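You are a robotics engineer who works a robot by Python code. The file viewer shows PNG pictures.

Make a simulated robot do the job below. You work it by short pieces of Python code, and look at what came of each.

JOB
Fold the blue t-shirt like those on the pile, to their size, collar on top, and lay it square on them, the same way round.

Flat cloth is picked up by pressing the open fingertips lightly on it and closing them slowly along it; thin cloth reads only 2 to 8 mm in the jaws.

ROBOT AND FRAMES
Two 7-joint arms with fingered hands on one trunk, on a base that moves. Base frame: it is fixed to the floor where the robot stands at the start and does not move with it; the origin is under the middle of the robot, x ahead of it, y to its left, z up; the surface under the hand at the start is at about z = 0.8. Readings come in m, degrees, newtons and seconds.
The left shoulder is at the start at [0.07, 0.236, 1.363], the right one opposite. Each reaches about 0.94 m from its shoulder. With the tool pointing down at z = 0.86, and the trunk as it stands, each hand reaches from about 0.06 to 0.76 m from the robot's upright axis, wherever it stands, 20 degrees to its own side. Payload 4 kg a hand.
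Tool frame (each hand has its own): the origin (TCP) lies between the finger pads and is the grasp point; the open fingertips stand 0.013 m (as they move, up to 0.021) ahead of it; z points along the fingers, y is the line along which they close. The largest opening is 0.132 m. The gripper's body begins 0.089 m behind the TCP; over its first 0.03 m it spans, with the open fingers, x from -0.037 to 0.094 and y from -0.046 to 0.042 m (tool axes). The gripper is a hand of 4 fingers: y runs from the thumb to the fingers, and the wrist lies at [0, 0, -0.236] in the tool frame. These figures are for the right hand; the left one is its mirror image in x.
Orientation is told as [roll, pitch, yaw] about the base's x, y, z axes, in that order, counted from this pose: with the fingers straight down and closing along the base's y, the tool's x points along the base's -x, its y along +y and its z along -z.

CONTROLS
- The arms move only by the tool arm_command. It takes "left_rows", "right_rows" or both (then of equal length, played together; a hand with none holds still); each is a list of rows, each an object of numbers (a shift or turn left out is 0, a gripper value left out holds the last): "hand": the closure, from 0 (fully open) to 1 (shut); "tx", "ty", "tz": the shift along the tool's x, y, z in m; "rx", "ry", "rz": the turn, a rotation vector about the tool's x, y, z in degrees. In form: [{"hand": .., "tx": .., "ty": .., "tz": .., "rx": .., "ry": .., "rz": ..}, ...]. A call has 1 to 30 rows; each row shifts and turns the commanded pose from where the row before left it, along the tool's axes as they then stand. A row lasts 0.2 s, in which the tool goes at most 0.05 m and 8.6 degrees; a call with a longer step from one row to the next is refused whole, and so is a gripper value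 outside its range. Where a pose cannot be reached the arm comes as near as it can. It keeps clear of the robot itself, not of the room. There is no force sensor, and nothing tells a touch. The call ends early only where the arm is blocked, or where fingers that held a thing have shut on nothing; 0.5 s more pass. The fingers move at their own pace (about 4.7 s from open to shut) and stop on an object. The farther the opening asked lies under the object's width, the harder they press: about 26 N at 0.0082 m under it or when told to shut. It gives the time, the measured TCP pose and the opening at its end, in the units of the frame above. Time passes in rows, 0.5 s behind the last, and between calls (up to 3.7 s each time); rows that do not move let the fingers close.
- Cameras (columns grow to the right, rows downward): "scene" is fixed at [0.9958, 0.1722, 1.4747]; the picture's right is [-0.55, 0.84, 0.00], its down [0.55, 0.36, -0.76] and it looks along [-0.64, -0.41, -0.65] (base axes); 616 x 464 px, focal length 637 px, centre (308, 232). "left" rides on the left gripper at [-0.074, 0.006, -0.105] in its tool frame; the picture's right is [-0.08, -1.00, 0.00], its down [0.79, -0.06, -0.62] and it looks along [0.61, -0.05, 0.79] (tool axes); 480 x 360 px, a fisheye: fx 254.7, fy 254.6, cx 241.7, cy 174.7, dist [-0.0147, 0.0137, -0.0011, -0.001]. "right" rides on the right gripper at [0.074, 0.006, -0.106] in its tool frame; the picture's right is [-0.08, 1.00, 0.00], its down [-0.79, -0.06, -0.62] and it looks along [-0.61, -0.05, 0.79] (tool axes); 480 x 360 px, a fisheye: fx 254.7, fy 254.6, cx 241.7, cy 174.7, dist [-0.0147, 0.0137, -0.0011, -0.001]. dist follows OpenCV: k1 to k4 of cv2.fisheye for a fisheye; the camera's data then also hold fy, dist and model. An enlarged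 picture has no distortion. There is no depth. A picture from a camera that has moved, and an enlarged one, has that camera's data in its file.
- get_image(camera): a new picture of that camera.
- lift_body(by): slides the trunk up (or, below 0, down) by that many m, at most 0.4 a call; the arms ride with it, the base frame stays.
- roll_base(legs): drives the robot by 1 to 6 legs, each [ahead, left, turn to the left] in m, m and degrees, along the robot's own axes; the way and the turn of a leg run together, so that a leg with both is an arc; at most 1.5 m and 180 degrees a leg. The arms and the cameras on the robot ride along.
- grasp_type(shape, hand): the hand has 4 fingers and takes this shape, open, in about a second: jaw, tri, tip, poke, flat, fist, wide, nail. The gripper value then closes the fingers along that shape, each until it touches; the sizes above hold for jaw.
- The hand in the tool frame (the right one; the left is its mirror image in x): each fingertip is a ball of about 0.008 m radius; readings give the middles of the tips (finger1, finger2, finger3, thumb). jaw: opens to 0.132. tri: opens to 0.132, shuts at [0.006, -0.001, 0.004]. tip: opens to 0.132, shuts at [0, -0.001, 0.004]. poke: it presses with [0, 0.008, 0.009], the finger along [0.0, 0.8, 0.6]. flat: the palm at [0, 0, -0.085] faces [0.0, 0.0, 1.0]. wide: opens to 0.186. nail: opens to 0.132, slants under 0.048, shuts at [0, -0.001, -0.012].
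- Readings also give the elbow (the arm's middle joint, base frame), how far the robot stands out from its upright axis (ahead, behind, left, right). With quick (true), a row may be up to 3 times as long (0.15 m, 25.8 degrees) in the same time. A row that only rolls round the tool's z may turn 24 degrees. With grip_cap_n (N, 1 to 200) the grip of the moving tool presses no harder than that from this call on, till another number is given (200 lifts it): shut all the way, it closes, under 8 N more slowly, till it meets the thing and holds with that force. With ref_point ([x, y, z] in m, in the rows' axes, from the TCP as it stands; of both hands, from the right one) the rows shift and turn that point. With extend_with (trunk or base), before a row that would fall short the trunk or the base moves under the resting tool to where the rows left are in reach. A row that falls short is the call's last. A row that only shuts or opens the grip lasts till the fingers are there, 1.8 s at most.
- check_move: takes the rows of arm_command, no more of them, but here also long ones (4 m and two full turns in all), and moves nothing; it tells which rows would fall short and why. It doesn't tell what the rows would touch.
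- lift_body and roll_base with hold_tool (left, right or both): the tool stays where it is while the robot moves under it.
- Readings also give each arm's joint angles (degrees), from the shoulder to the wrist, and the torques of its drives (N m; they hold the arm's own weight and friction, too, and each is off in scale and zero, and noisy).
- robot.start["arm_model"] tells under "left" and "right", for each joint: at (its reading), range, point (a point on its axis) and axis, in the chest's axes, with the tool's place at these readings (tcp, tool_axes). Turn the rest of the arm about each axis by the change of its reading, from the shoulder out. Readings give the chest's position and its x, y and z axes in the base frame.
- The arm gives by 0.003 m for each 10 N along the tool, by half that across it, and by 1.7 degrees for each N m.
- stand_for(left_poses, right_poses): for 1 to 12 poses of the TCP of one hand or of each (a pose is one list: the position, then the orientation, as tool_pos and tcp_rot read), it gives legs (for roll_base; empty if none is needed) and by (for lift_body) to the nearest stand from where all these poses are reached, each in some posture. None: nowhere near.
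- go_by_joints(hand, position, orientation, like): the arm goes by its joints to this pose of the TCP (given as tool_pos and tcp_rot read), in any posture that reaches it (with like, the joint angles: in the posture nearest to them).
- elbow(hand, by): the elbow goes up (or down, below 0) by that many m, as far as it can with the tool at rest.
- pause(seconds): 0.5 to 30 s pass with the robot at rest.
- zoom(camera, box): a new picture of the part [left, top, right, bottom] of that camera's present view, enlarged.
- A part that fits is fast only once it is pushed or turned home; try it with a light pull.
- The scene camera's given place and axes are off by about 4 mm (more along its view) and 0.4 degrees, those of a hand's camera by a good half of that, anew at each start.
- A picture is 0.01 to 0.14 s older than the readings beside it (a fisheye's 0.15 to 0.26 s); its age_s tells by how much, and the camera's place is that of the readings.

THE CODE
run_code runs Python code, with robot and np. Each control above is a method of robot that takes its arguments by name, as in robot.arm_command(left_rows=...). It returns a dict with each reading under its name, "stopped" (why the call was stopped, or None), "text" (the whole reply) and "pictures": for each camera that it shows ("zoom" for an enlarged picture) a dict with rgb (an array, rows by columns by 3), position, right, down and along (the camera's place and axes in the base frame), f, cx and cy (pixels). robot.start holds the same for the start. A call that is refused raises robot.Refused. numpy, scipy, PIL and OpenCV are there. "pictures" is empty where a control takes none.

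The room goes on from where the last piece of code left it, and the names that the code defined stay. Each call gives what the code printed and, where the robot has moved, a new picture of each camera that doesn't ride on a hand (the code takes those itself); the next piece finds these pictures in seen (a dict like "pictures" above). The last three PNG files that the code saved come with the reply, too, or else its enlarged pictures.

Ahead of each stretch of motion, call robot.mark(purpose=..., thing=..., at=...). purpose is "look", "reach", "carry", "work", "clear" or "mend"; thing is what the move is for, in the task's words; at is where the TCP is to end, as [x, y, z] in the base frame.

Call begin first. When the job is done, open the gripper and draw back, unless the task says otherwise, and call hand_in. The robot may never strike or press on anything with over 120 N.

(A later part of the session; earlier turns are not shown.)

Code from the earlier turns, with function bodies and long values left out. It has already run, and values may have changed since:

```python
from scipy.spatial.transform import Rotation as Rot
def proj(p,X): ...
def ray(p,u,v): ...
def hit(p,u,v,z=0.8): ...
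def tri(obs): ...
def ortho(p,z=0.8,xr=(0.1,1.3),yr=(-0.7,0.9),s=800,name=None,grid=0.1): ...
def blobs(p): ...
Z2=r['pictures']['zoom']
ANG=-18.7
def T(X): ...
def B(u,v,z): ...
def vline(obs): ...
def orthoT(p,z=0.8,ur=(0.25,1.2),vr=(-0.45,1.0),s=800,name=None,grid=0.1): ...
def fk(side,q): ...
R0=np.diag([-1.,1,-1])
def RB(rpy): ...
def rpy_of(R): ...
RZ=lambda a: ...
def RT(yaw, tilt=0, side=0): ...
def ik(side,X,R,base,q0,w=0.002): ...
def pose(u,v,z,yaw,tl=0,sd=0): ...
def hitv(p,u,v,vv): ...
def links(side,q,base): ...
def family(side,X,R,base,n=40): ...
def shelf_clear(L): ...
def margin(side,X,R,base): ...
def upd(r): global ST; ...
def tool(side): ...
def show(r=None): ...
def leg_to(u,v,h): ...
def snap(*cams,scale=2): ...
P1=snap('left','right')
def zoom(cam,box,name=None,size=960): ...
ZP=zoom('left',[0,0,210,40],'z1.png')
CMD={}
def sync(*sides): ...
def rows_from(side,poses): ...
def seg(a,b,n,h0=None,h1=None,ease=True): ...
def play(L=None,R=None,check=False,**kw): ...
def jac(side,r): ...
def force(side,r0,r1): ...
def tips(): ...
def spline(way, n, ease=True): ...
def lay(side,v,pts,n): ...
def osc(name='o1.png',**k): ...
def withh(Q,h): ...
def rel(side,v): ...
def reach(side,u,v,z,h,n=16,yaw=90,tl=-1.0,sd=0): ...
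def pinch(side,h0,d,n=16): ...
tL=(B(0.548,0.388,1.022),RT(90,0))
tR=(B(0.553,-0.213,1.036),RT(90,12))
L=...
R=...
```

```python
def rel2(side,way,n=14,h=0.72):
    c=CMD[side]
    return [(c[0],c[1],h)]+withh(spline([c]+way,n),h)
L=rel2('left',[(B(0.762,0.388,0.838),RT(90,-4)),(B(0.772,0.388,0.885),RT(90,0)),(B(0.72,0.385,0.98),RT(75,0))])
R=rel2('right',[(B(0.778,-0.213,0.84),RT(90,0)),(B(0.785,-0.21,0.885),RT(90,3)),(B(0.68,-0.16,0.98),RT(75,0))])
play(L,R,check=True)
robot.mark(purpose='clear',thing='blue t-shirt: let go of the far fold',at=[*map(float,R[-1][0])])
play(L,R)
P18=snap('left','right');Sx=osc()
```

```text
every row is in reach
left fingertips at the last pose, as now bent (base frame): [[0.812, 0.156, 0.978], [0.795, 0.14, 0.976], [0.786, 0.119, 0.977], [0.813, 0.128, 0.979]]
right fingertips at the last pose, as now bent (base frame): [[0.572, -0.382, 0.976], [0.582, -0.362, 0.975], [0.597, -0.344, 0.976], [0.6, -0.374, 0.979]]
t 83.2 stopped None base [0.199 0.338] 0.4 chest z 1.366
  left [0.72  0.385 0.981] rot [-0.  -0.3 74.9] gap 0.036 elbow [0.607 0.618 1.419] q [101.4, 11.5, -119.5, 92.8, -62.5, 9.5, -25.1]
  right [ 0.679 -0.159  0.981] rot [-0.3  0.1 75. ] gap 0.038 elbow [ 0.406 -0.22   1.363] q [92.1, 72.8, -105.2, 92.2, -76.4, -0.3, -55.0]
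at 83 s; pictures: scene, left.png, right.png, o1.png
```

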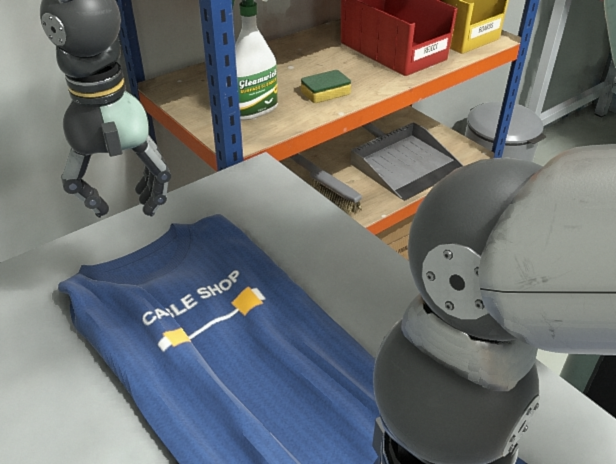

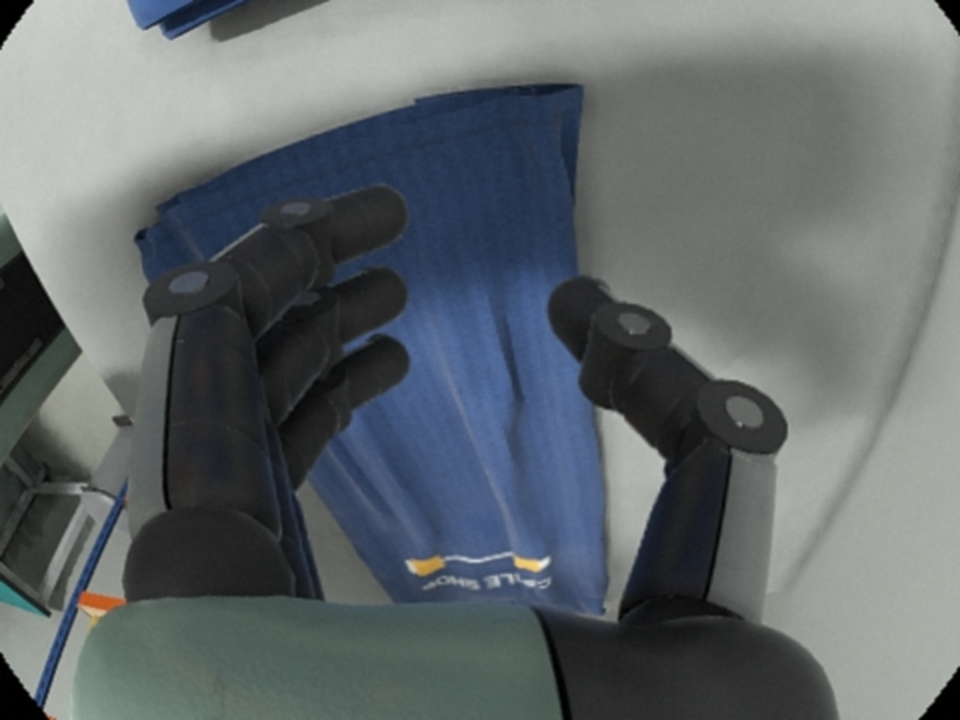

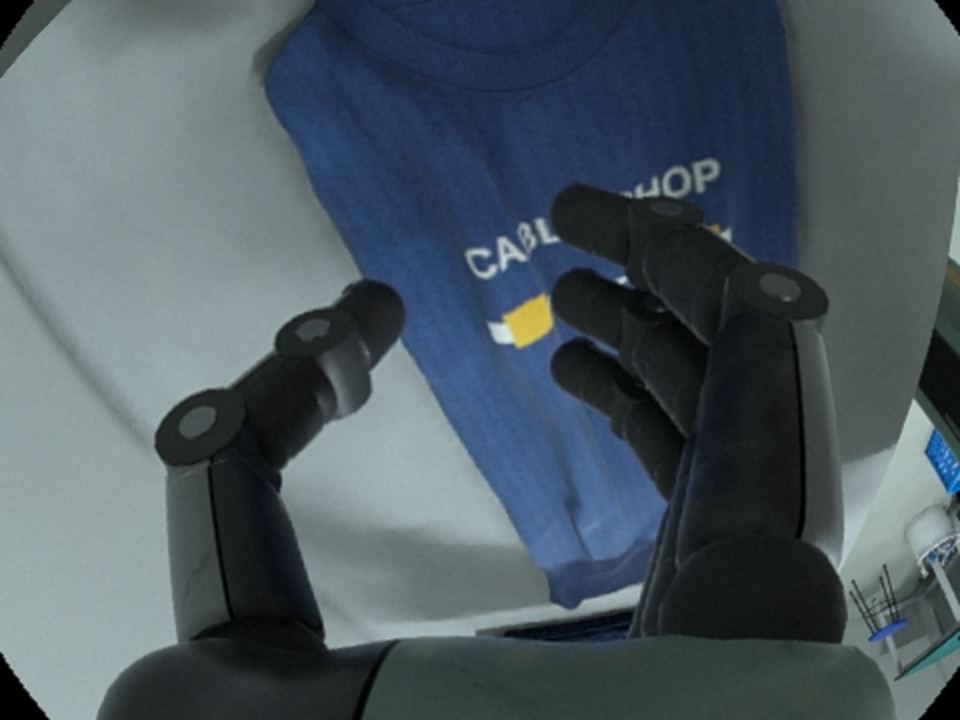

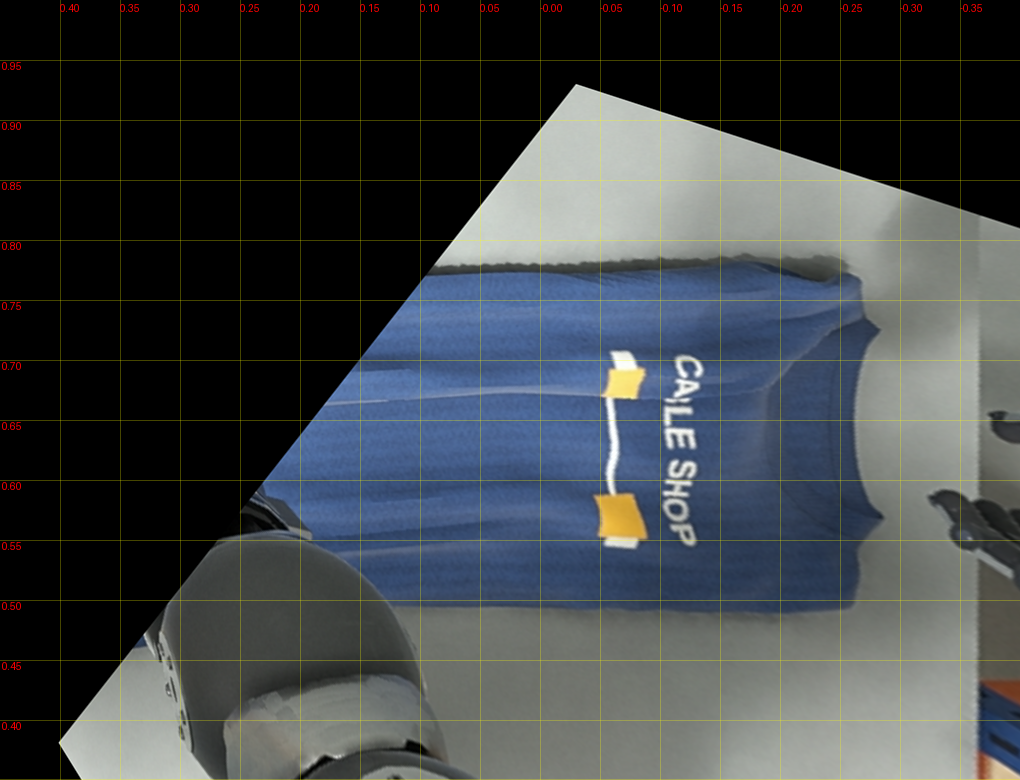

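```python
orthoT(P18['left'],z=0.81,ur=(0.4,0.9),vr=(-0.35,0.55),s=1200,name='o1.png',grid=0.05)
orthoT(P18['right'],z=0.81,ur=(0.4,0.9),vr=(-0.35,0.55),s=1200,name='o2.png',grid=0.05)
for base in [(0.199,0.338,-35),(0.22,0.25,-30),(0.22,0.2,-20),(0.22,0.15,-15),(0.2,0.25,-25),(0.25,0.3,-35)]:
    s=''
    for side,u in(('right',0.54),('left',0.73)):
        for z,bz,tl in((0.81,1.363,0),(1.02,1.40,0),(1.22,1.45,0)):
            m,q,el=margin(side,B(u,0.075,z),RT(0,tl),(*base,bz));s+=f' {side[0]}{z}:{m:.0f}'
        s+=f' el{np.round(el,2)}'
    print(base,s)
```

```text
(0.199, 0.338, -35)  r0.81:24 r1.02:16 r1.22:11 el[ 0.34 -0.12  1.59] l0.81:25 l1.02:20 l1.22:18 el[0.66 0.35 1.62]
(0.22, 0.25, -30)  r0.81:21 r1.02:15 r1.22:13 el[ 0.41 -0.17  1.6 ] l0.81:26 l1.02:23 l1.22:22 el[0.69 0.35 1.62]
(0.22, 0.2, -20)  r0.81:20 r1.02:16 r1.22:14 el[ 0.47 -0.19  1.61] l0.81:27 l1.02:23 l1.22:23 el[0.66 0.34 1.63]
(0.22, 0.15, -15)  r0.81:19 r1.02:15 r1.22:14 el[ 0.51 -0.2   1.61] l0.81:27 l1.02:23 l1.22:24 el[0.64 0.34 1.63]
(0.2, 0.25, -25)  r0.81:22 r1.02:16 r1.22:12 el[ 0.41 -0.17  1.6 ] l0.81:26 l1.02:21 l1.22:21 el[0.65 0.34 1.62]
(0.25, 0.3, -35)  r0.81:23 r1.02:17 r1.22:14 el[ 0.38 -0.15  1.61] l0.81:25 l1.02:23 l1.22:21 el[0.72 0.35 1.62]
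at 83 s; pictures: o1.png, o2.png
```

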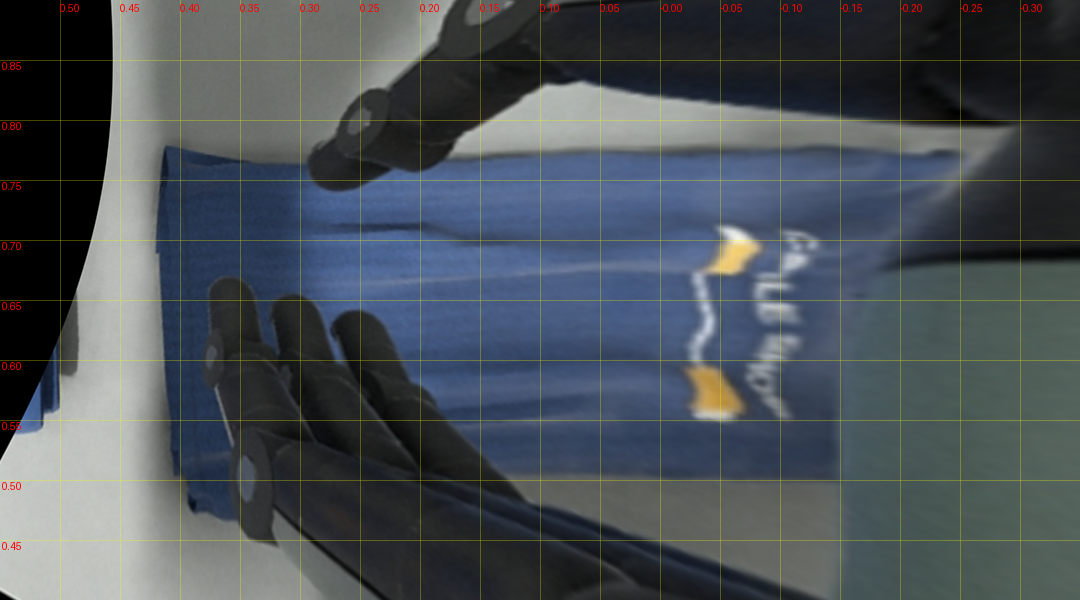

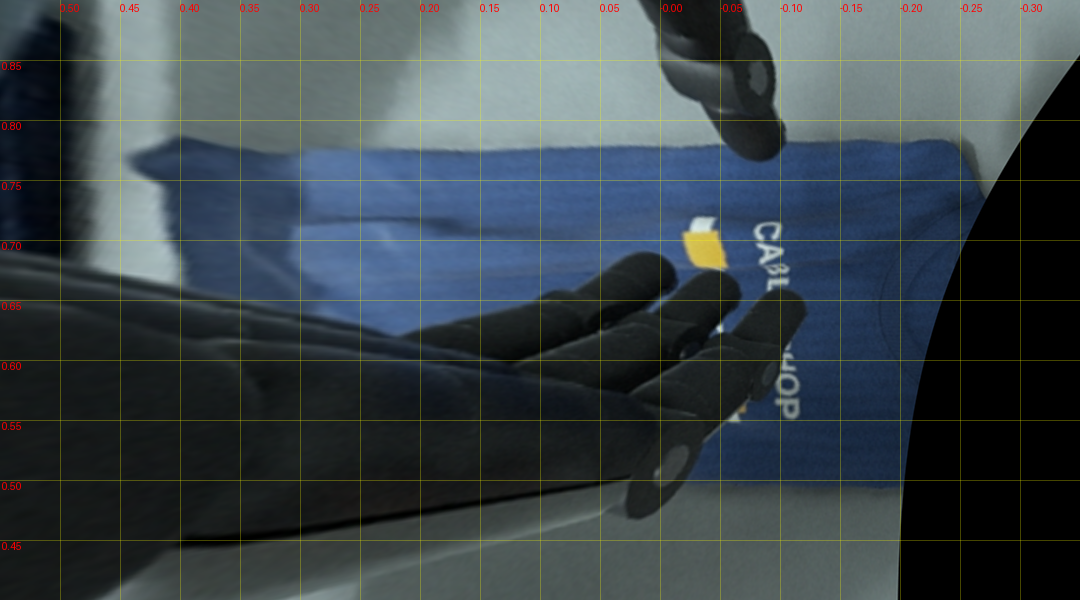

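```python
robot.mark(purpose='reach',thing='blue t-shirt, middle of the folded strip',at=[*map(float,B(0.652,0.077,0.98))])
upd(robot.roll_base(legs=[[0,0,-35.4]],hold_tool='right'));show();sync()
P19=snap('left','right')
```

```text
t 88.4 stopped None base [0.197 0.337] -33.5 chest z 1.3674
  left [0.657 0.083 0.981] rot [ 0.  -0.3 40.6] gap 0.036 elbow [0.695 0.339 1.42 ] q [101.3, 11.4, -119.5, 92.9, -62.5, 9.4, -24.9]
  right [ 0.69 -0.15  0.98] rot [ 0.2  0.1 75.8] gap 0.038 elbow [ 0.41  -0.102  1.353] q [89.2, 6.7, -108.7, 42.5, -76.5, 13.1, -71.9]
at 88 s; pictures: scene, left.png, right.png
```

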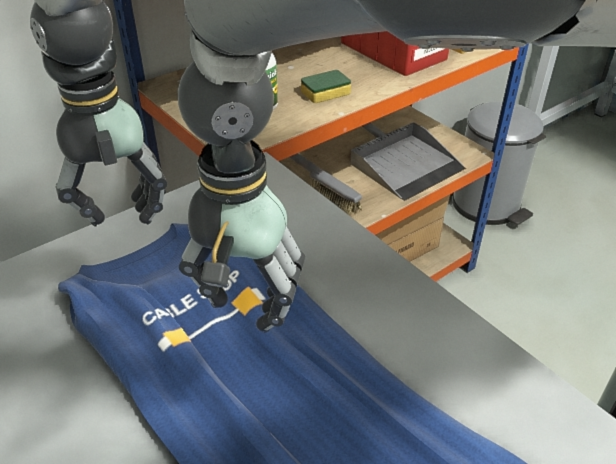

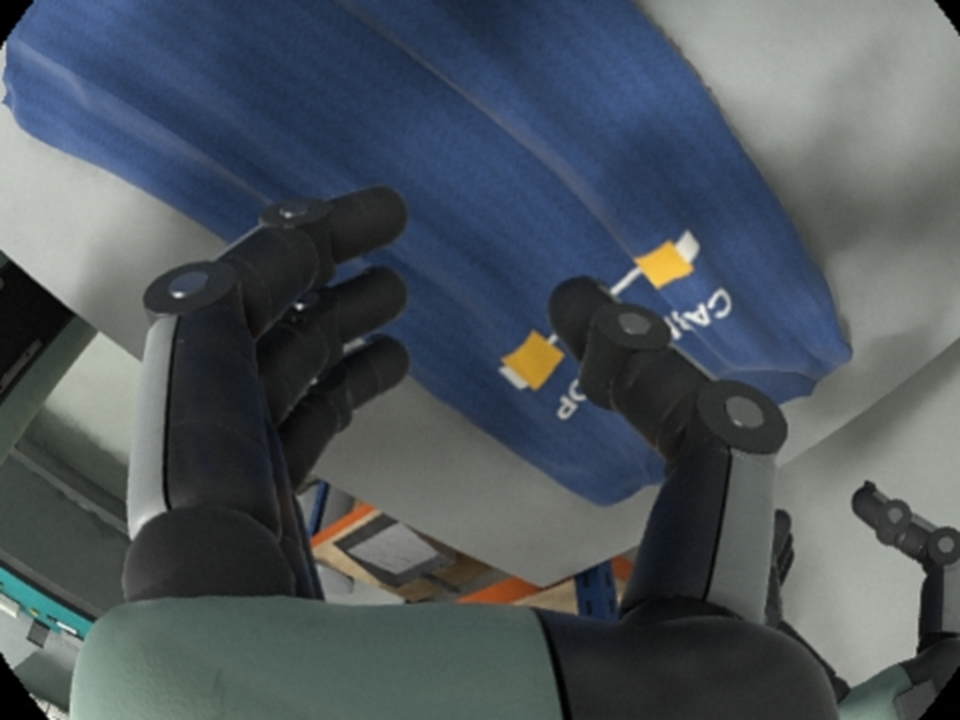

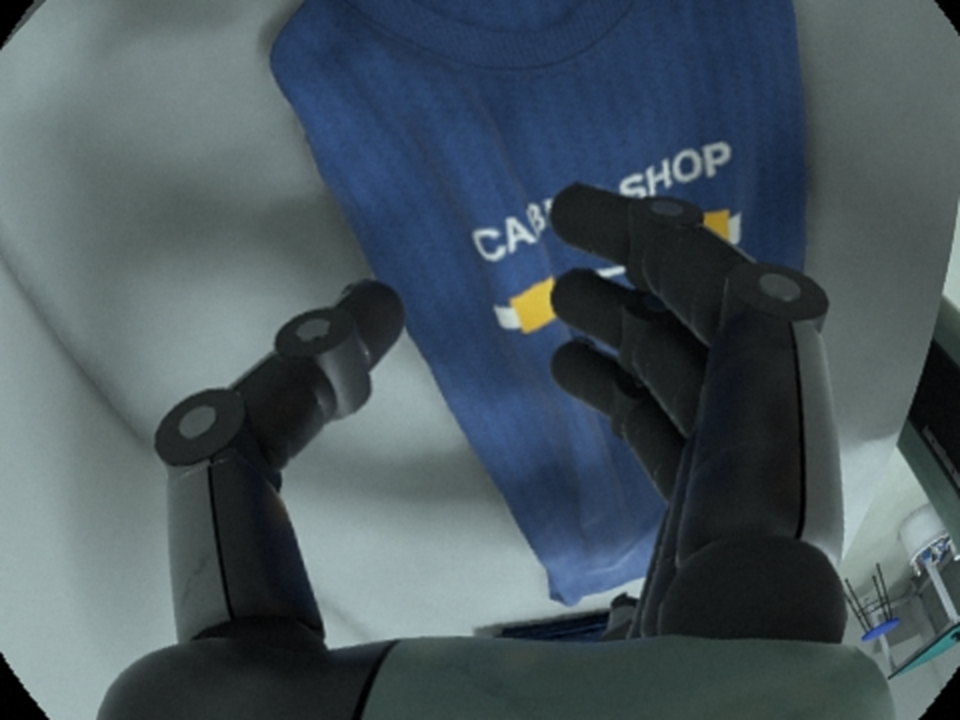

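```python
VM=0.075
def down_to(Q,u,v,z,R,h,n=3): return withh(Q+seg(Q[-1],(B(u,v,z),R),n,ease=False),h)
Rg=RT(0,0,1.0)
L=down_to(spline([CMD['left'],(B(0.725,0.08,0.94),RT(20)),(B(0.735,VM,0.88),Rg),(B(0.735,VM,0.84),Rg)],17),0.735,VM,0.810,Rg,0.40,4)
R=down_to(spline([CMD['right'],(B(0.575,-0.055,0.945),RT(35)),(B(0.541,VM-0.005,0.88),RT(3,0,1)),(B(0.541,VM,0.84),Rg)],17),0.541,VM,0.8125,Rg,0.40,4)
print(min(np.linalg.norm(a[0]-b[0]) for a,b in zip(L,R)))
def ok(L=None,R=None):
    a={}
    if L: a['left_rows']=rows_from('left',L)
    if R: a['right_rows']=rows_from('right',R)
    t=robot.check_move(**a)['text'];print(t.split('\n')[0] if t.startswith('every') else t);return t.startswith('every row is in reach')
if ok(L,R):
    robot.mark(purpose='reach',thing='blue t-shirt, both edges at the half fold',at=[*map(float,R[-1][0])])
    play(L,R);tips()
    P20=snap('left','right')
```

```text
0.18913812241145794
every row is in reach
t 93.1 stopped None base [0.197 0.337] -33.5 chest z 1.3675
  left [0.735 0.074 0.815] rot [ 1.   0.2 -0.2] gap 0.0782 elbow [0.664 0.299 1.287] q [79.5, 2.9, -126.1, 54.5, -54.5, 11.2, -88.1]
  right [0.541 0.076 0.816] rot [ 1.  -0.4  0.3] gap 0.0782 elbow [ 0.369 -0.121  1.251] q [72.1, 13.1, -110.9, 90.0, -63.9, -17.0, 42.1]
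   left tips [[-0.0237, 0.0468, 0.0048], [0.0001, 0.0475, 0.0047], [0.0232, 0.0477, 0.0055], [-0.0002, -0.0476, 0.0038]] tq [20.29, 0.57, 2.8, -0.98, 0.31, -0.15, -0.09]
   right tips [[0.0228, 0.0466, 0.005], [0.0002, 0.0465, 0.004], [-0.0228, 0.0476, 0.0045], [0.0005, -0.0488, 0.0033]] tq [15.64, 0.01, 6.3, 1.63, 0.29, -0.05, -0.05]
at 93 s; pictures: scene, left.png, right.png
```

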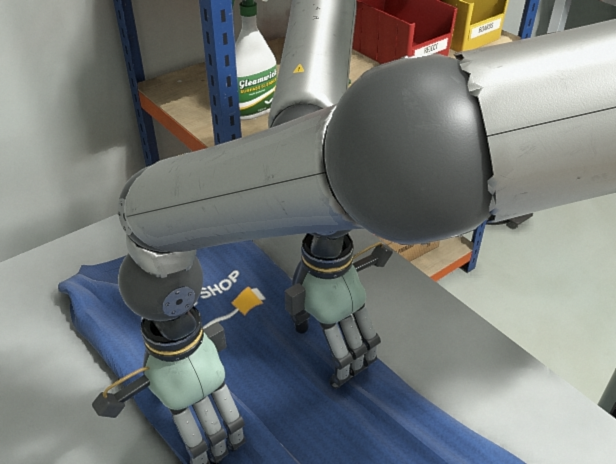

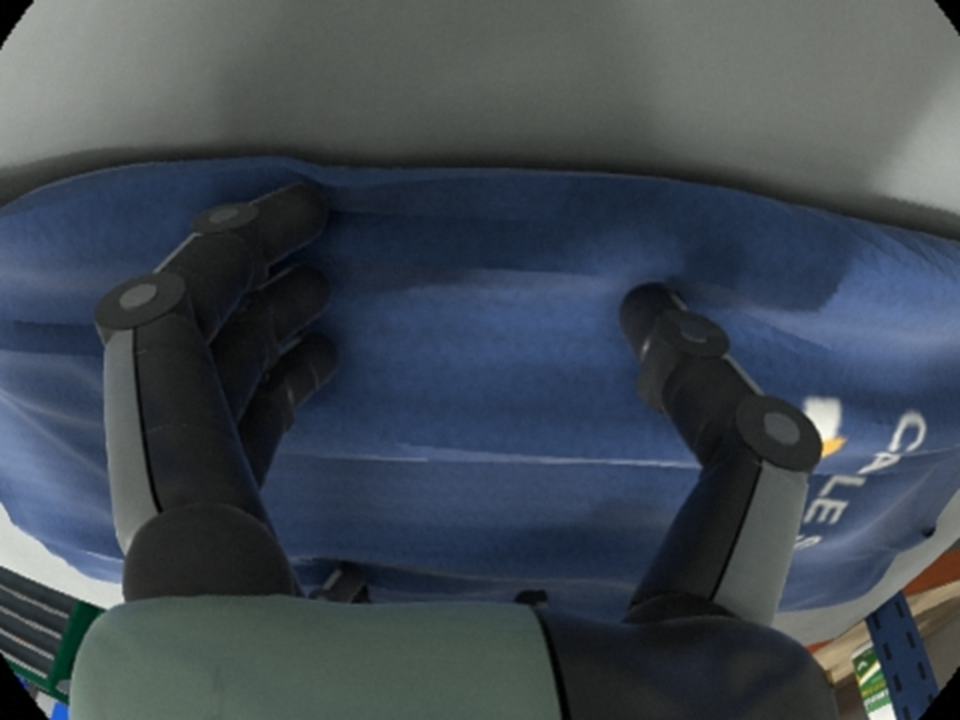

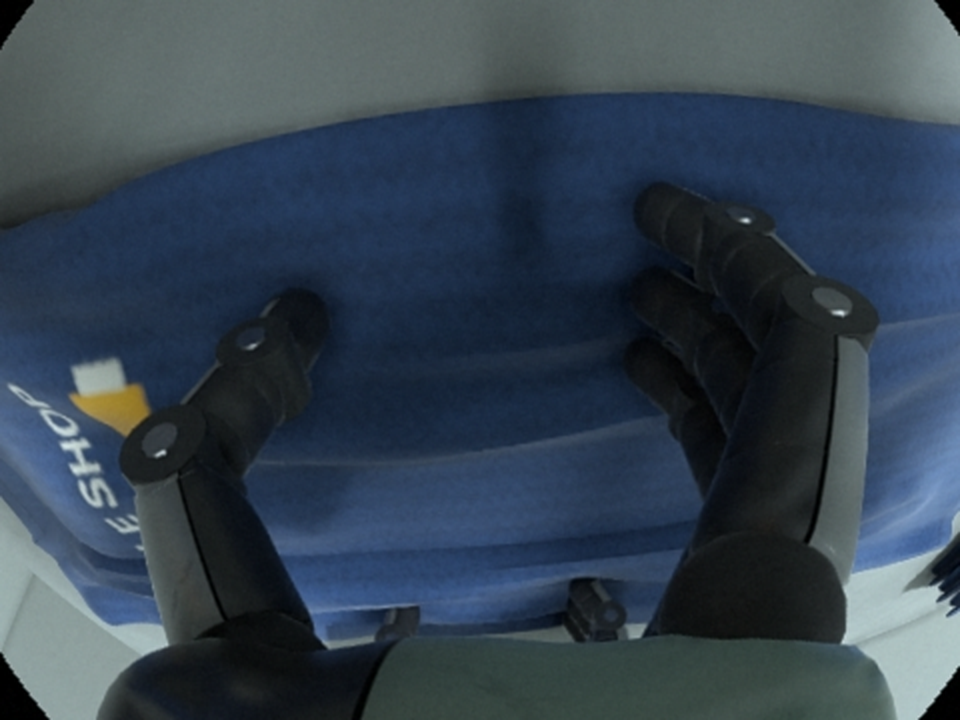

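```python
L=pinch('left',0.40,(0,0,0),18);R=pinch('right',0.40,(0,0,-0.0015),18)
robot.mark(purpose='work',thing='blue t-shirt: pinch the half fold',at=[*map(float,R[-1][0])])
play(L,R,grip_cap_n=12);tips()
P21=snap('left','right')
```

```text
t 99.1 stopped None base [0.197 0.337] -33.5 chest z 1.3674
  left [0.736 0.076 0.814] rot [ 1.2 -0.2 -0.2] gap 0.0132 elbow [0.664 0.299 1.286] q [79.6, 2.8, -126.2, 54.7, -54.6, 10.8, -87.9]
  right [0.541 0.079 0.815] rot [ 1.3 -0.4  0. ] gap 0.0145 elbow [ 0.369 -0.12   1.25 ] q [71.9, 13.0, -110.8, 89.7, -63.7, -16.9, 42.2]
   left tips [[-0.0229, 0.0117, 0.0035], [0.0, 0.0184, 0.0037], [0.0229, 0.0155, 0.0043], [0.0003, -0.0076, 0.0015]] tq [19.94, -0.06, 4.48, 0.71, 0.85, -0.16, 0.0]
   right tips [[0.0235, 0.0119, 0.0044], [0.0002, 0.0157, 0.0056], [-0.0227, 0.014, 0.0048], [0.0007, -0.0094, 0.0001]] tq [16.26, 1.24, 4.9, 0.15, -0.59, -0.62, 0.02]
at 100 s; pictures: scene, left.png, right.png
```

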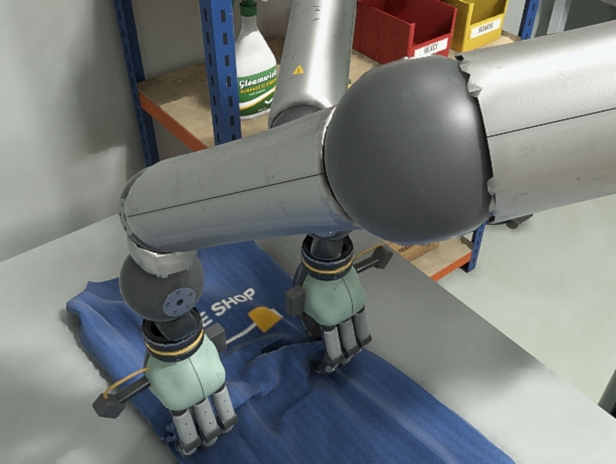

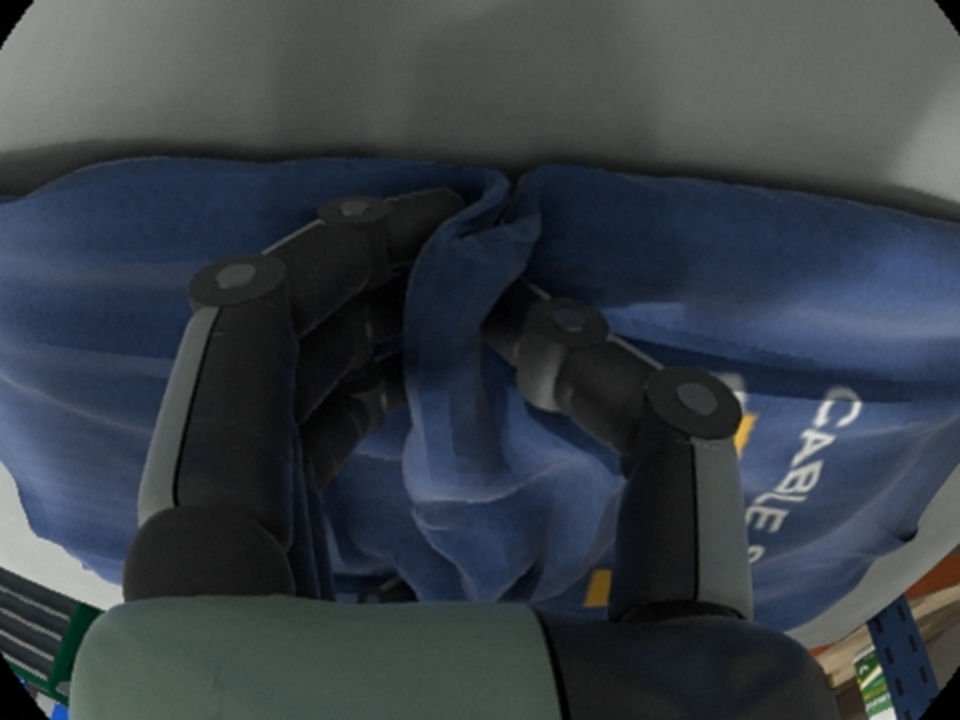

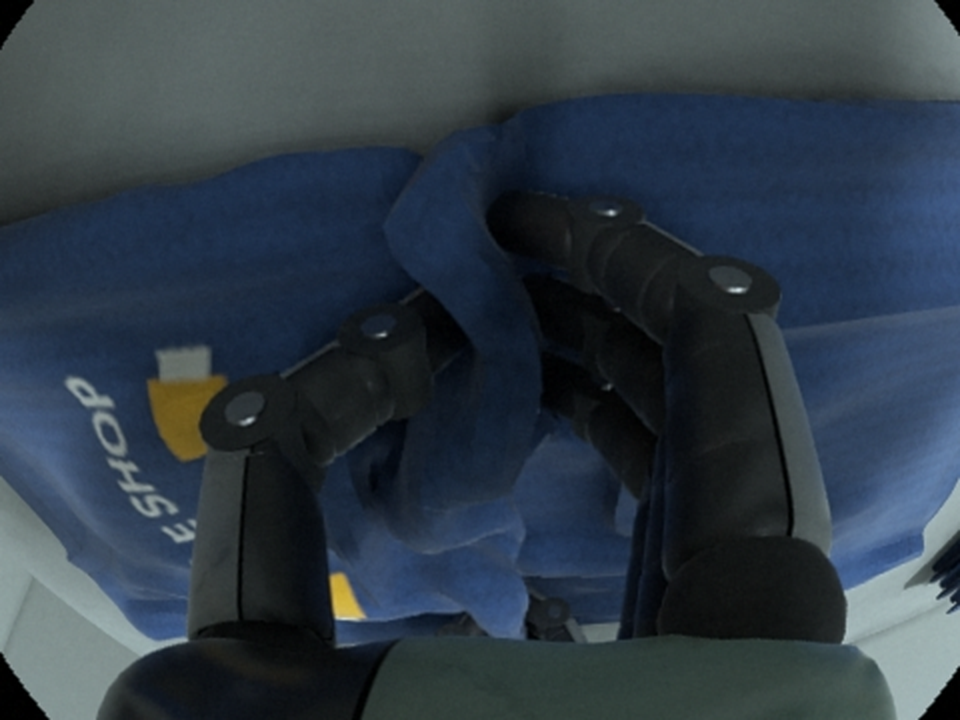

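```python
show()
robot.mark(purpose='carry',thing='blue t-shirt',at=[*map(float,B(0.541,0.078,0.90))])
upd(robot.lift_body(by=0.088));show();tips();sync()
P22=snap('left','right')
```

```text
t 99.1 stopped None base [0.197 0.337] -33.5 chest z 1.3674
  left [0.736 0.076 0.814] rot [ 1.2 -0.2 -0.2] gap 0.0132 elbow [0.664 0.299 1.286] q [79.6, 2.8, -126.2, 54.7, -54.6, 10.8, -87.9]
  right [0.541 0.079 0.815] rot [ 1.3 -0.4  0. ] gap 0.0145 elbow [ 0.369 -0.12   1.25 ] q [71.9, 13.0, -110.8, 89.7, -63.7, -16.9, 42.2]
t 101.7 stopped None base [0.197 0.337] -33.5 chest z 1.4551
  left [0.735 0.075 0.897] rot [ 1.  -0.1 -0.2] gap 0.0106 elbow [0.665 0.3   1.373] q [79.3, 3.0, -126.3, 55.0, -54.0, 10.5, -87.7]
  right [0.54  0.076 0.898] rot [ 1.   0.  -0.1] gap 0.0102 elbow [ 0.369 -0.119  1.336] q [71.6, 12.8, -111.1, 89.4, -63.8, -17.2, 42.3]
   left tips [[-0.0226, 0.0094, 0.0047], [0.0002, 0.0159, 0.0048], [0.0224, 0.0132, 0.0036], [0.0003, -0.0076, 0.0015]] tq [23.71, 1.02, 5.21, 0.33, -0.19, -0.23, 0.02]
   right tips [[0.0236, 0.0102, 0.0039], [0.0007, 0.0154, 0.0052], [-0.0228, 0.0111, 0.0043], [-0.0004, -0.0078, 0.0011]] tq [18.41, -0.67, 8.5, 2.53, 0.16, 0.03, 0.01]
at 102 s; pictures: scene, left.png, right.png
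```

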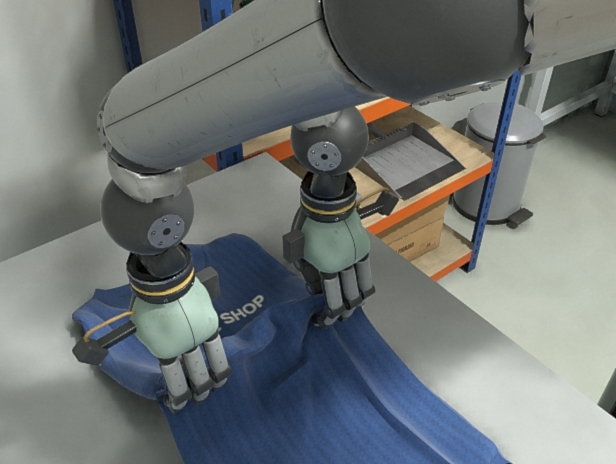

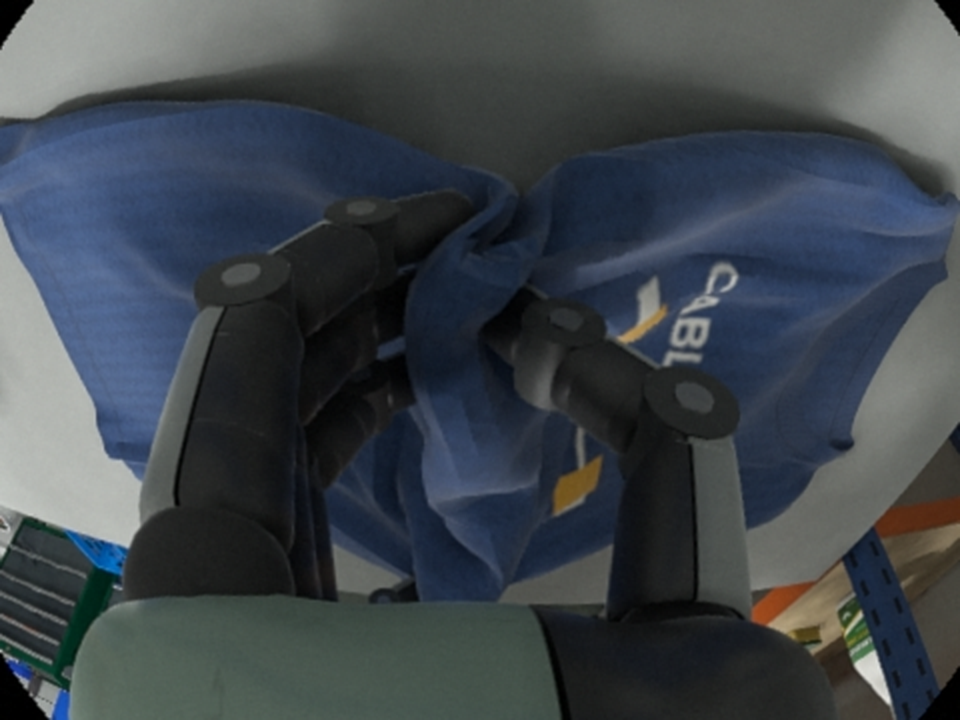

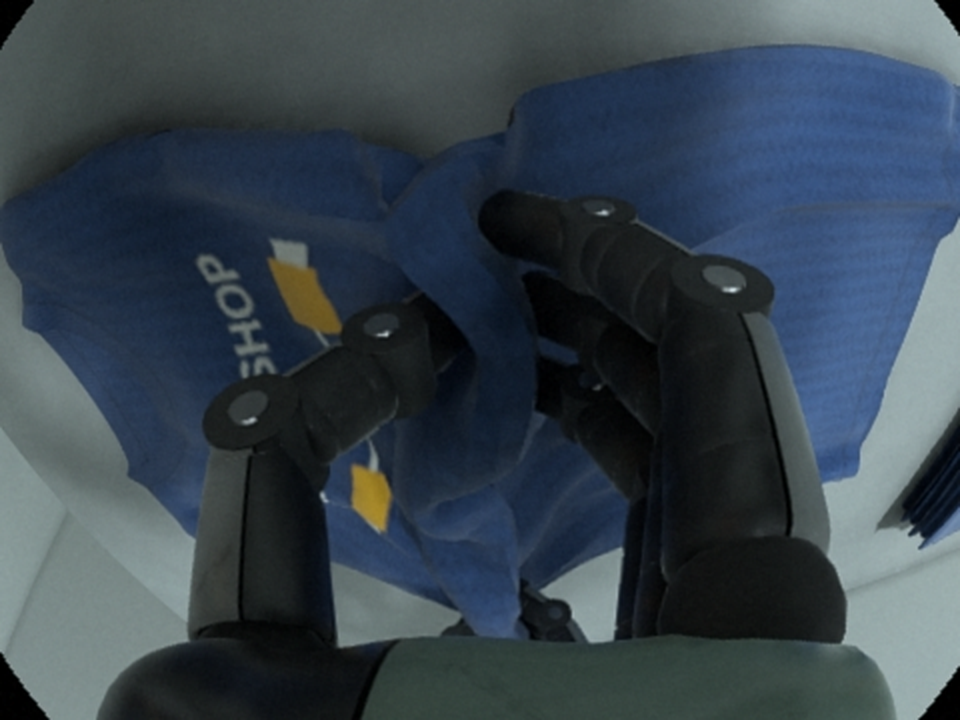

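```python
def pair(u,v,z,phi,tau,d=0.197):
    a=np.radians(phi);e=np.array([np.cos(a),np.sin(a)])*d/2
    Rm=RZ(ANG+phi)@Rot.from_euler('x',-tau,degrees=True).as_matrix()@R0
    return {'left':(B(u+e[0],v+e[1],z),Rm),'right':(B(u-e[0],v-e[1],z),Rm)}
def pairpath(way,n,ease=True):
    from scipy.interpolate import PchipInterpolator
    W=np.array(way,float)
    d=np.linalg.norm(np.diff(W[:,:3],axis=0),axis=1)+0.003*np.abs(np.diff(W[:,3]))+0.002*np.abs(np.diff(W[:,4]))+1e-6
    s=np.r_[0,np.cumsum(d)];s/=s[-1];cs=PchipInterpolator(s,W);L=[];R=[]
    for i in range(1,n+1):
        t=i/n;k=min(1.,(0.5*t+0.5*(3*t*t-2*t**3)) if ease else t)
        p=pair(*cs(k));L.append((*p['left'],None));R.append((*p['right'],None))
    return L,R
L,R=pairpath([(0.6375,0.0755,0.898,0,-1,0.195),(0.6375,0.0755,1.08,0,12,0.197),(0.6375,0.0755,1.16,0,20,0.197),(0.645,0.0755,1.225,5,25,0.197)],20)
if ok(L,R):
    robot.mark(purpose='carry',thing='blue t-shirt',at=[*map(float,R[-1][0])])
    play(L,R,grip_cap_n=12);tips()
    P23=snap('left','right')
```

```text
every row is in reach
t 107.2 stopped None base [0.197 0.337] -33.5 chest z 1.4545
  left [0.742 0.084 1.227] rot [-25.    0.3   5. ] gap 0.0079 elbow [0.725 0.501 1.541] q [108.9, 38.6, -105.7, 105.4, -58.1, 6.1, -71.7]
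  right [0.546 0.066 1.225] rot [-25.    0.2   5.1] gap 0.0073 elbow [0.384 0.011 1.672] q [131.8, -6.7, -116.8, 114.9, -71.0, 20.2, 72.9]
   left tips [[-0.0232, 0.0091, 0.0043], [0.0002, 0.0159, 0.0048], [0.0228, 0.0119, 0.004], [-0.0001, -0.0073, 0.0016]] tq [19.57, 0.69, 9.03, -0.46, 0.92, -0.32, -0.03]
   right tips [[0.0234, 0.0094, 0.0031], [0.0004, 0.0142, 0.0052], [-0.0233, 0.0095, 0.0045], [0.0005, -0.0084, 0.0021]] tq [14.23, 6.97, 5.11, -3.76, -0.73, -0.19, -0.04]
at 108 s; pictures: scene, left.png, right.png
```

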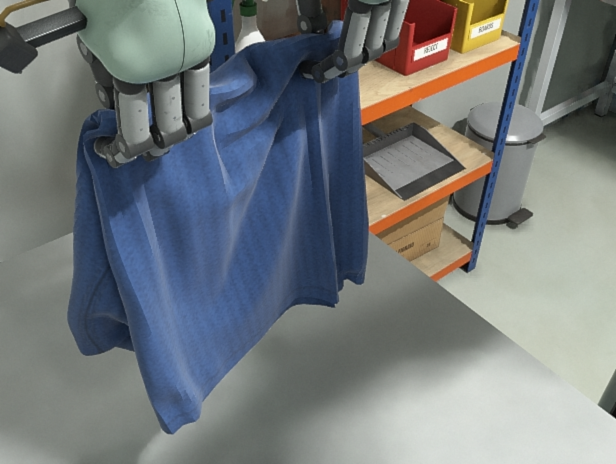

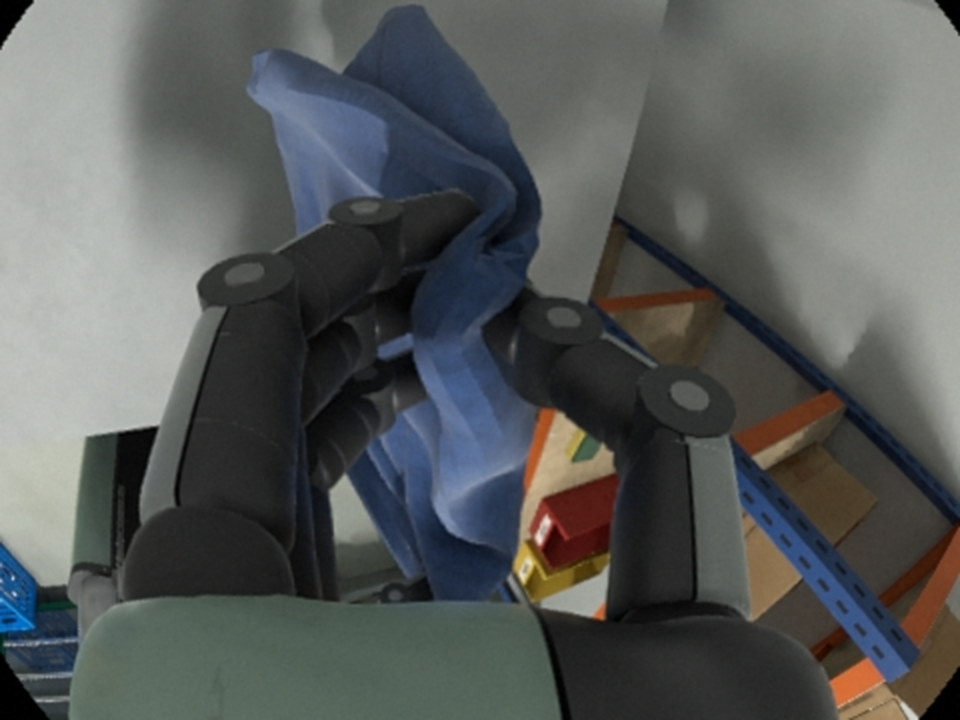

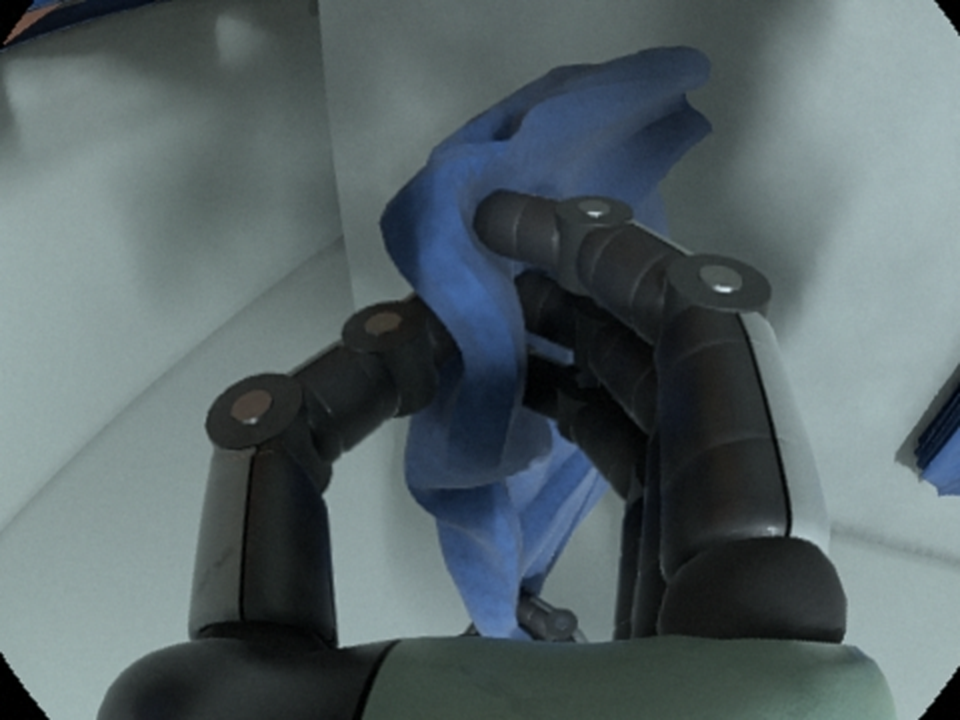

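```python
Sx=robot.get_image(camera='scene')['pictures']['scene']
for nm,obs in dict(hemFar=[(Sx,170,433),(P23['left'],250/2,90/2)],shFar=[(Sx,80,350),(P23['left'],410/2,8/2)],hemNear=[(Sx,363,283),(P23['right'],708/2,65/2)],hemNear2=[(Sx,337,306),(P23['right'],711/2,130/2)]).items():
    X,e=tri(obs);print(nm,T(X),np.round(e,4))
z=zoom('scene',[50,0,400,450],'z1.png')
# pile outline from the earlier pictures
for zz in (0.845,0.855):
    print(zz,[np.round(T(hit(P1['left'],a/2,b/2,zz))[:2],3).tolist() for a,b in [(374,381),(250,377),(85,350),(368,200)]],[np.round(T(hit(ZP,a/2,b/2,zz))[:2],3).tolist() for a,b in [(62,292),(208,155),(692,220),(893,415)]])
for nm,obs in dict(colL=[(ZP,208/2,155/2),(Z2,483/2,697/2)],colR=[(ZP,692/2,220/2),(Z2,276/2,663/2)],shL=[(ZP,62/2,290/2),(Z2,640/2,698/2)],cornerNR=[(P1['left'],374/2,381/2),(P18['left'],137/2,28/2)]).items():
    X,e=tri(obs);print(nm,T(X),np.round(e,4))
for base in [(0.197,0.337,30),(0.197,0.337,36),(0.2,0.42,25),(0.2,0.45,20)]:
    s=''
    for side in('right','left'):
        for u,z,tl in((0.93,1.225,40),(0.88,1.15,40),(0.75,1.02,35),(0.61,0.89,30),(0.57,0.9,20)):
            p=pair(u,0.644,z,90,tl)[side];m,q,el=margin(side,p[0],p[1],(*base,1.4545));s+=f' {side[0]}{u}:{m:.0f}'
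    print(base,s)
```

```text
hemFar [0.77  0.133 0.928] [0.013 0.013]
shFar [0.82  0.038 0.988] [0.001 0.001]
hemNear [0.505 0.103 0.935] [0.001 0.001]
hemNear2 [0.553 0.112 0.935] [0.001 0.001]
0.845 [[0.569, 0.509], [0.562, 0.611], [0.571, 0.783], [0.71, 0.509]] [[0.886, 0.782], [0.916, 0.71], [0.919, 0.567], [0.885, 0.507]]
0.855 [[0.579, 0.507], [0.571, 0.605], [0.58, 0.771], [0.714, 0.507]] [[0.883, 0.77], [0.913, 0.7], [0.915, 0.563], [0.883, 0.505]]
colL [0.91  0.696 0.86 ] [0.001 0.001]
colR [0.917 0.563 0.853] [0.001 0.001]
shL [0.878 0.751 0.871] [0.002 0.002]
cornerNR [0.549 0.514 0.823] [0. 0.]
(0.197, 0.337, 30)  r0.93:16 r0.88:16 r0.75:16 r0.61:24 r0.57:19 l0.93:25 l0.88:38 l0.75:44 l0.61:52 l0.57:40
(0.197, 0.337, 36)  r0.93:15 r0.88:14 r0.75:13 r0.61:22 r0.57:18 l0.93:10 l0.88:26 l0.75:44 l0.61:50 l0.57:39
(0.2, 0.42, 25)  r0.93:18 r0.88:17 r0.75:17 r0.61:25 r0.57:18 l0.93:32 l0.88:40 l0.75:42 l0.61:44 l0.57:39
(0.2, 0.45, 20)  r0.93:20 r0.88:19 r0.75:19 r0.61:22 r0.57:16 l0.93:37 l0.88:38 l0.75:42 l0.61:40 l0.57:36
at 108 s; pictures: z1.png
```

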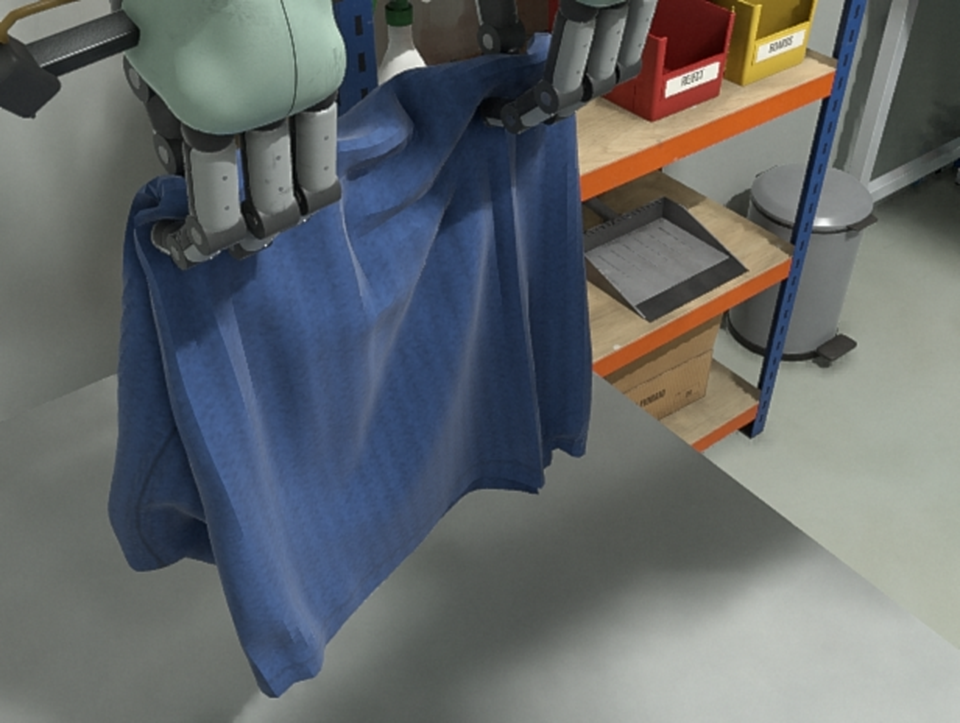

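```python
robot.mark(purpose='carry',thing='blue t-shirt to the pile',at=[*map(float,B(0.595,0.53,1.225))])
upd(robot.roll_base(legs=[[0,0,63]]));show();tips();sync()
P24=snap('left','right')
```

```text
t 111.0 stopped None base [0.201 0.334] 31.3 chest z 1.4544
  left [0.657 0.721 1.227] rot [-25.1   0.3  69.7] gap 0.0059 elbow [0.274 0.882 1.541] q [108.9, 38.6, -105.7, 105.3, -58.1, 6.1, -71.7]
  right [0.59  0.536 1.226] rot [-25.1   0.2  69.8] gap 0.0066 elbow [0.571 0.365 1.672] q [131.8, -6.6, -116.9, 114.9, -71.0, 20.2, 72.8]
   left tips [[-0.0231, 0.0072, 0.0029], [-0.001, 0.016, 0.006], [0.0223, 0.01, 0.004], [-0.0007, -0.0062, 0.0019]] tq [20.07, -1.1, 9.16, -0.47, 0.95, -0.25, 0.05]
   right tips [[0.0228, 0.0082, 0.0032], [0.0005, 0.0147, 0.0057], [-0.0229, 0.0088, 0.0038], [0.0005, -0.0084, 0.0021]] tq [14.4, 6.99, 5.25, -3.8, -0.75, -0.24, -0.05]
at 113 s; pictures: scene, left.png, right.png
```

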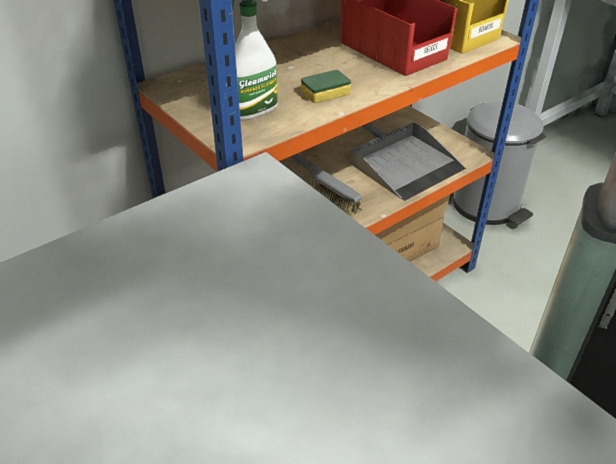

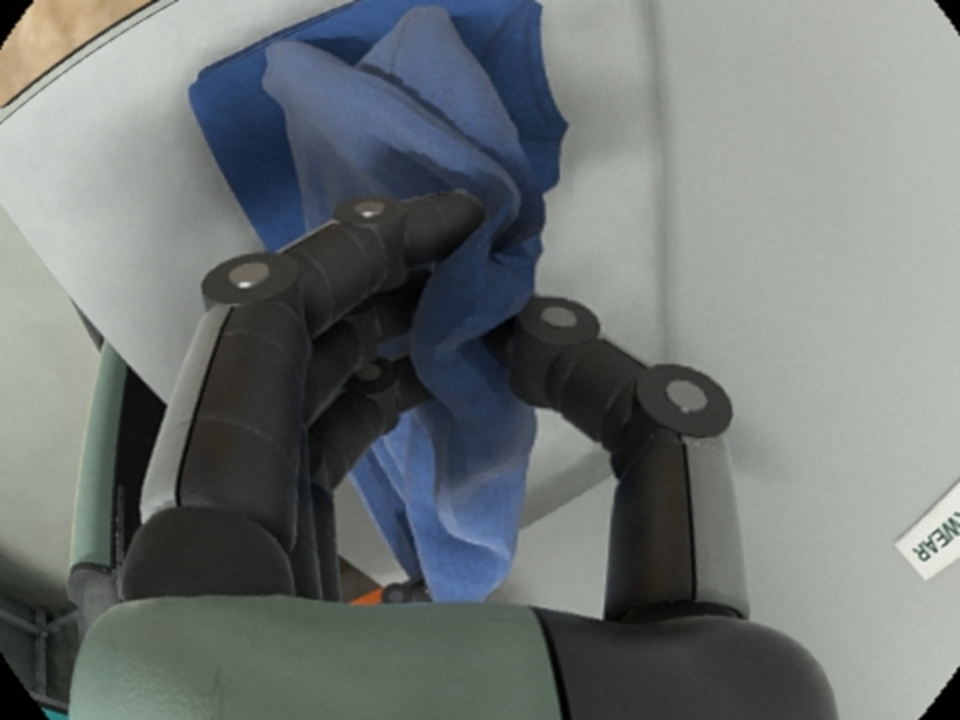

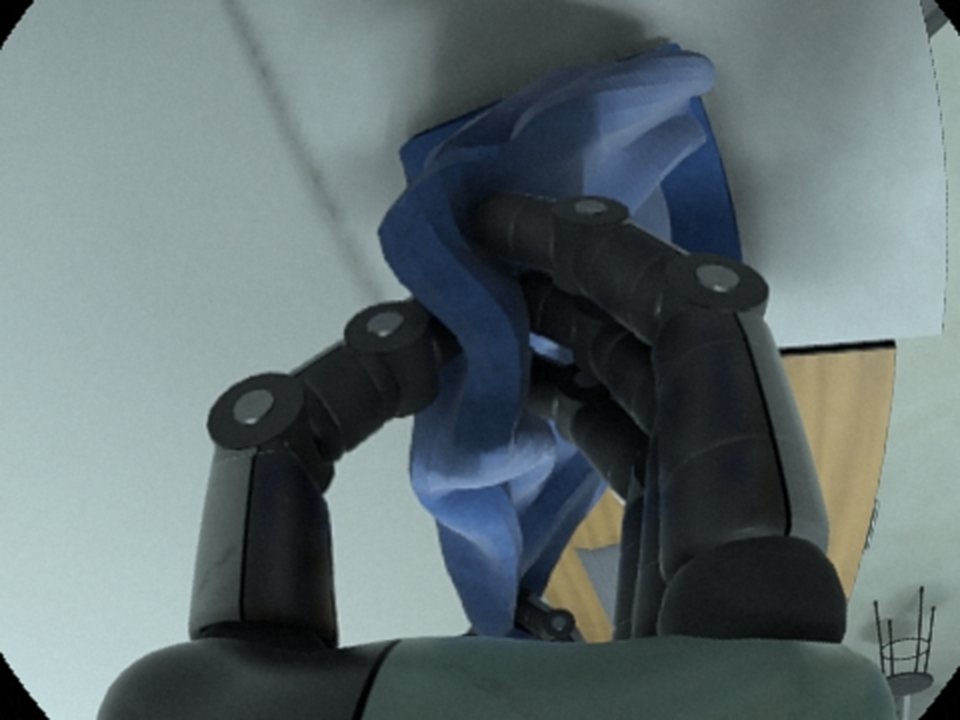

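```python
orthoT(P24['left'],z=0.855,ur=(0.4,1.05),vr=(0.35,0.95),s=1400,name='o1.png',grid=0.05)
orthoT(P24['right'],z=0.855,ur=(0.4,1.05),vr=(0.35,0.95),s=1400,name='o2.png',grid=0.05)
VC=0.641
L1,R1=pairpath([(0.6235,0.6285,1.2265,69.8,25,0.197),(0.80,VC,1.228,86,34,0.197),(0.965,VC,1.215,90,42,0.197)],16)
ok(L1,R1)
L2,R2=pairpath([(0.965,VC,1.215,90,42,0.197),(0.89,VC,1.14,90,42,0.197),(0.74,VC,0.995,90,38,0.197),(0.61,VC,0.897,90,32,0.197)],14)
ok(L1+L2,R1+R2)
```

```text
every row is in reach
every row is in reach
at 114 s; pictures: scene, o1.png, o2.png
```

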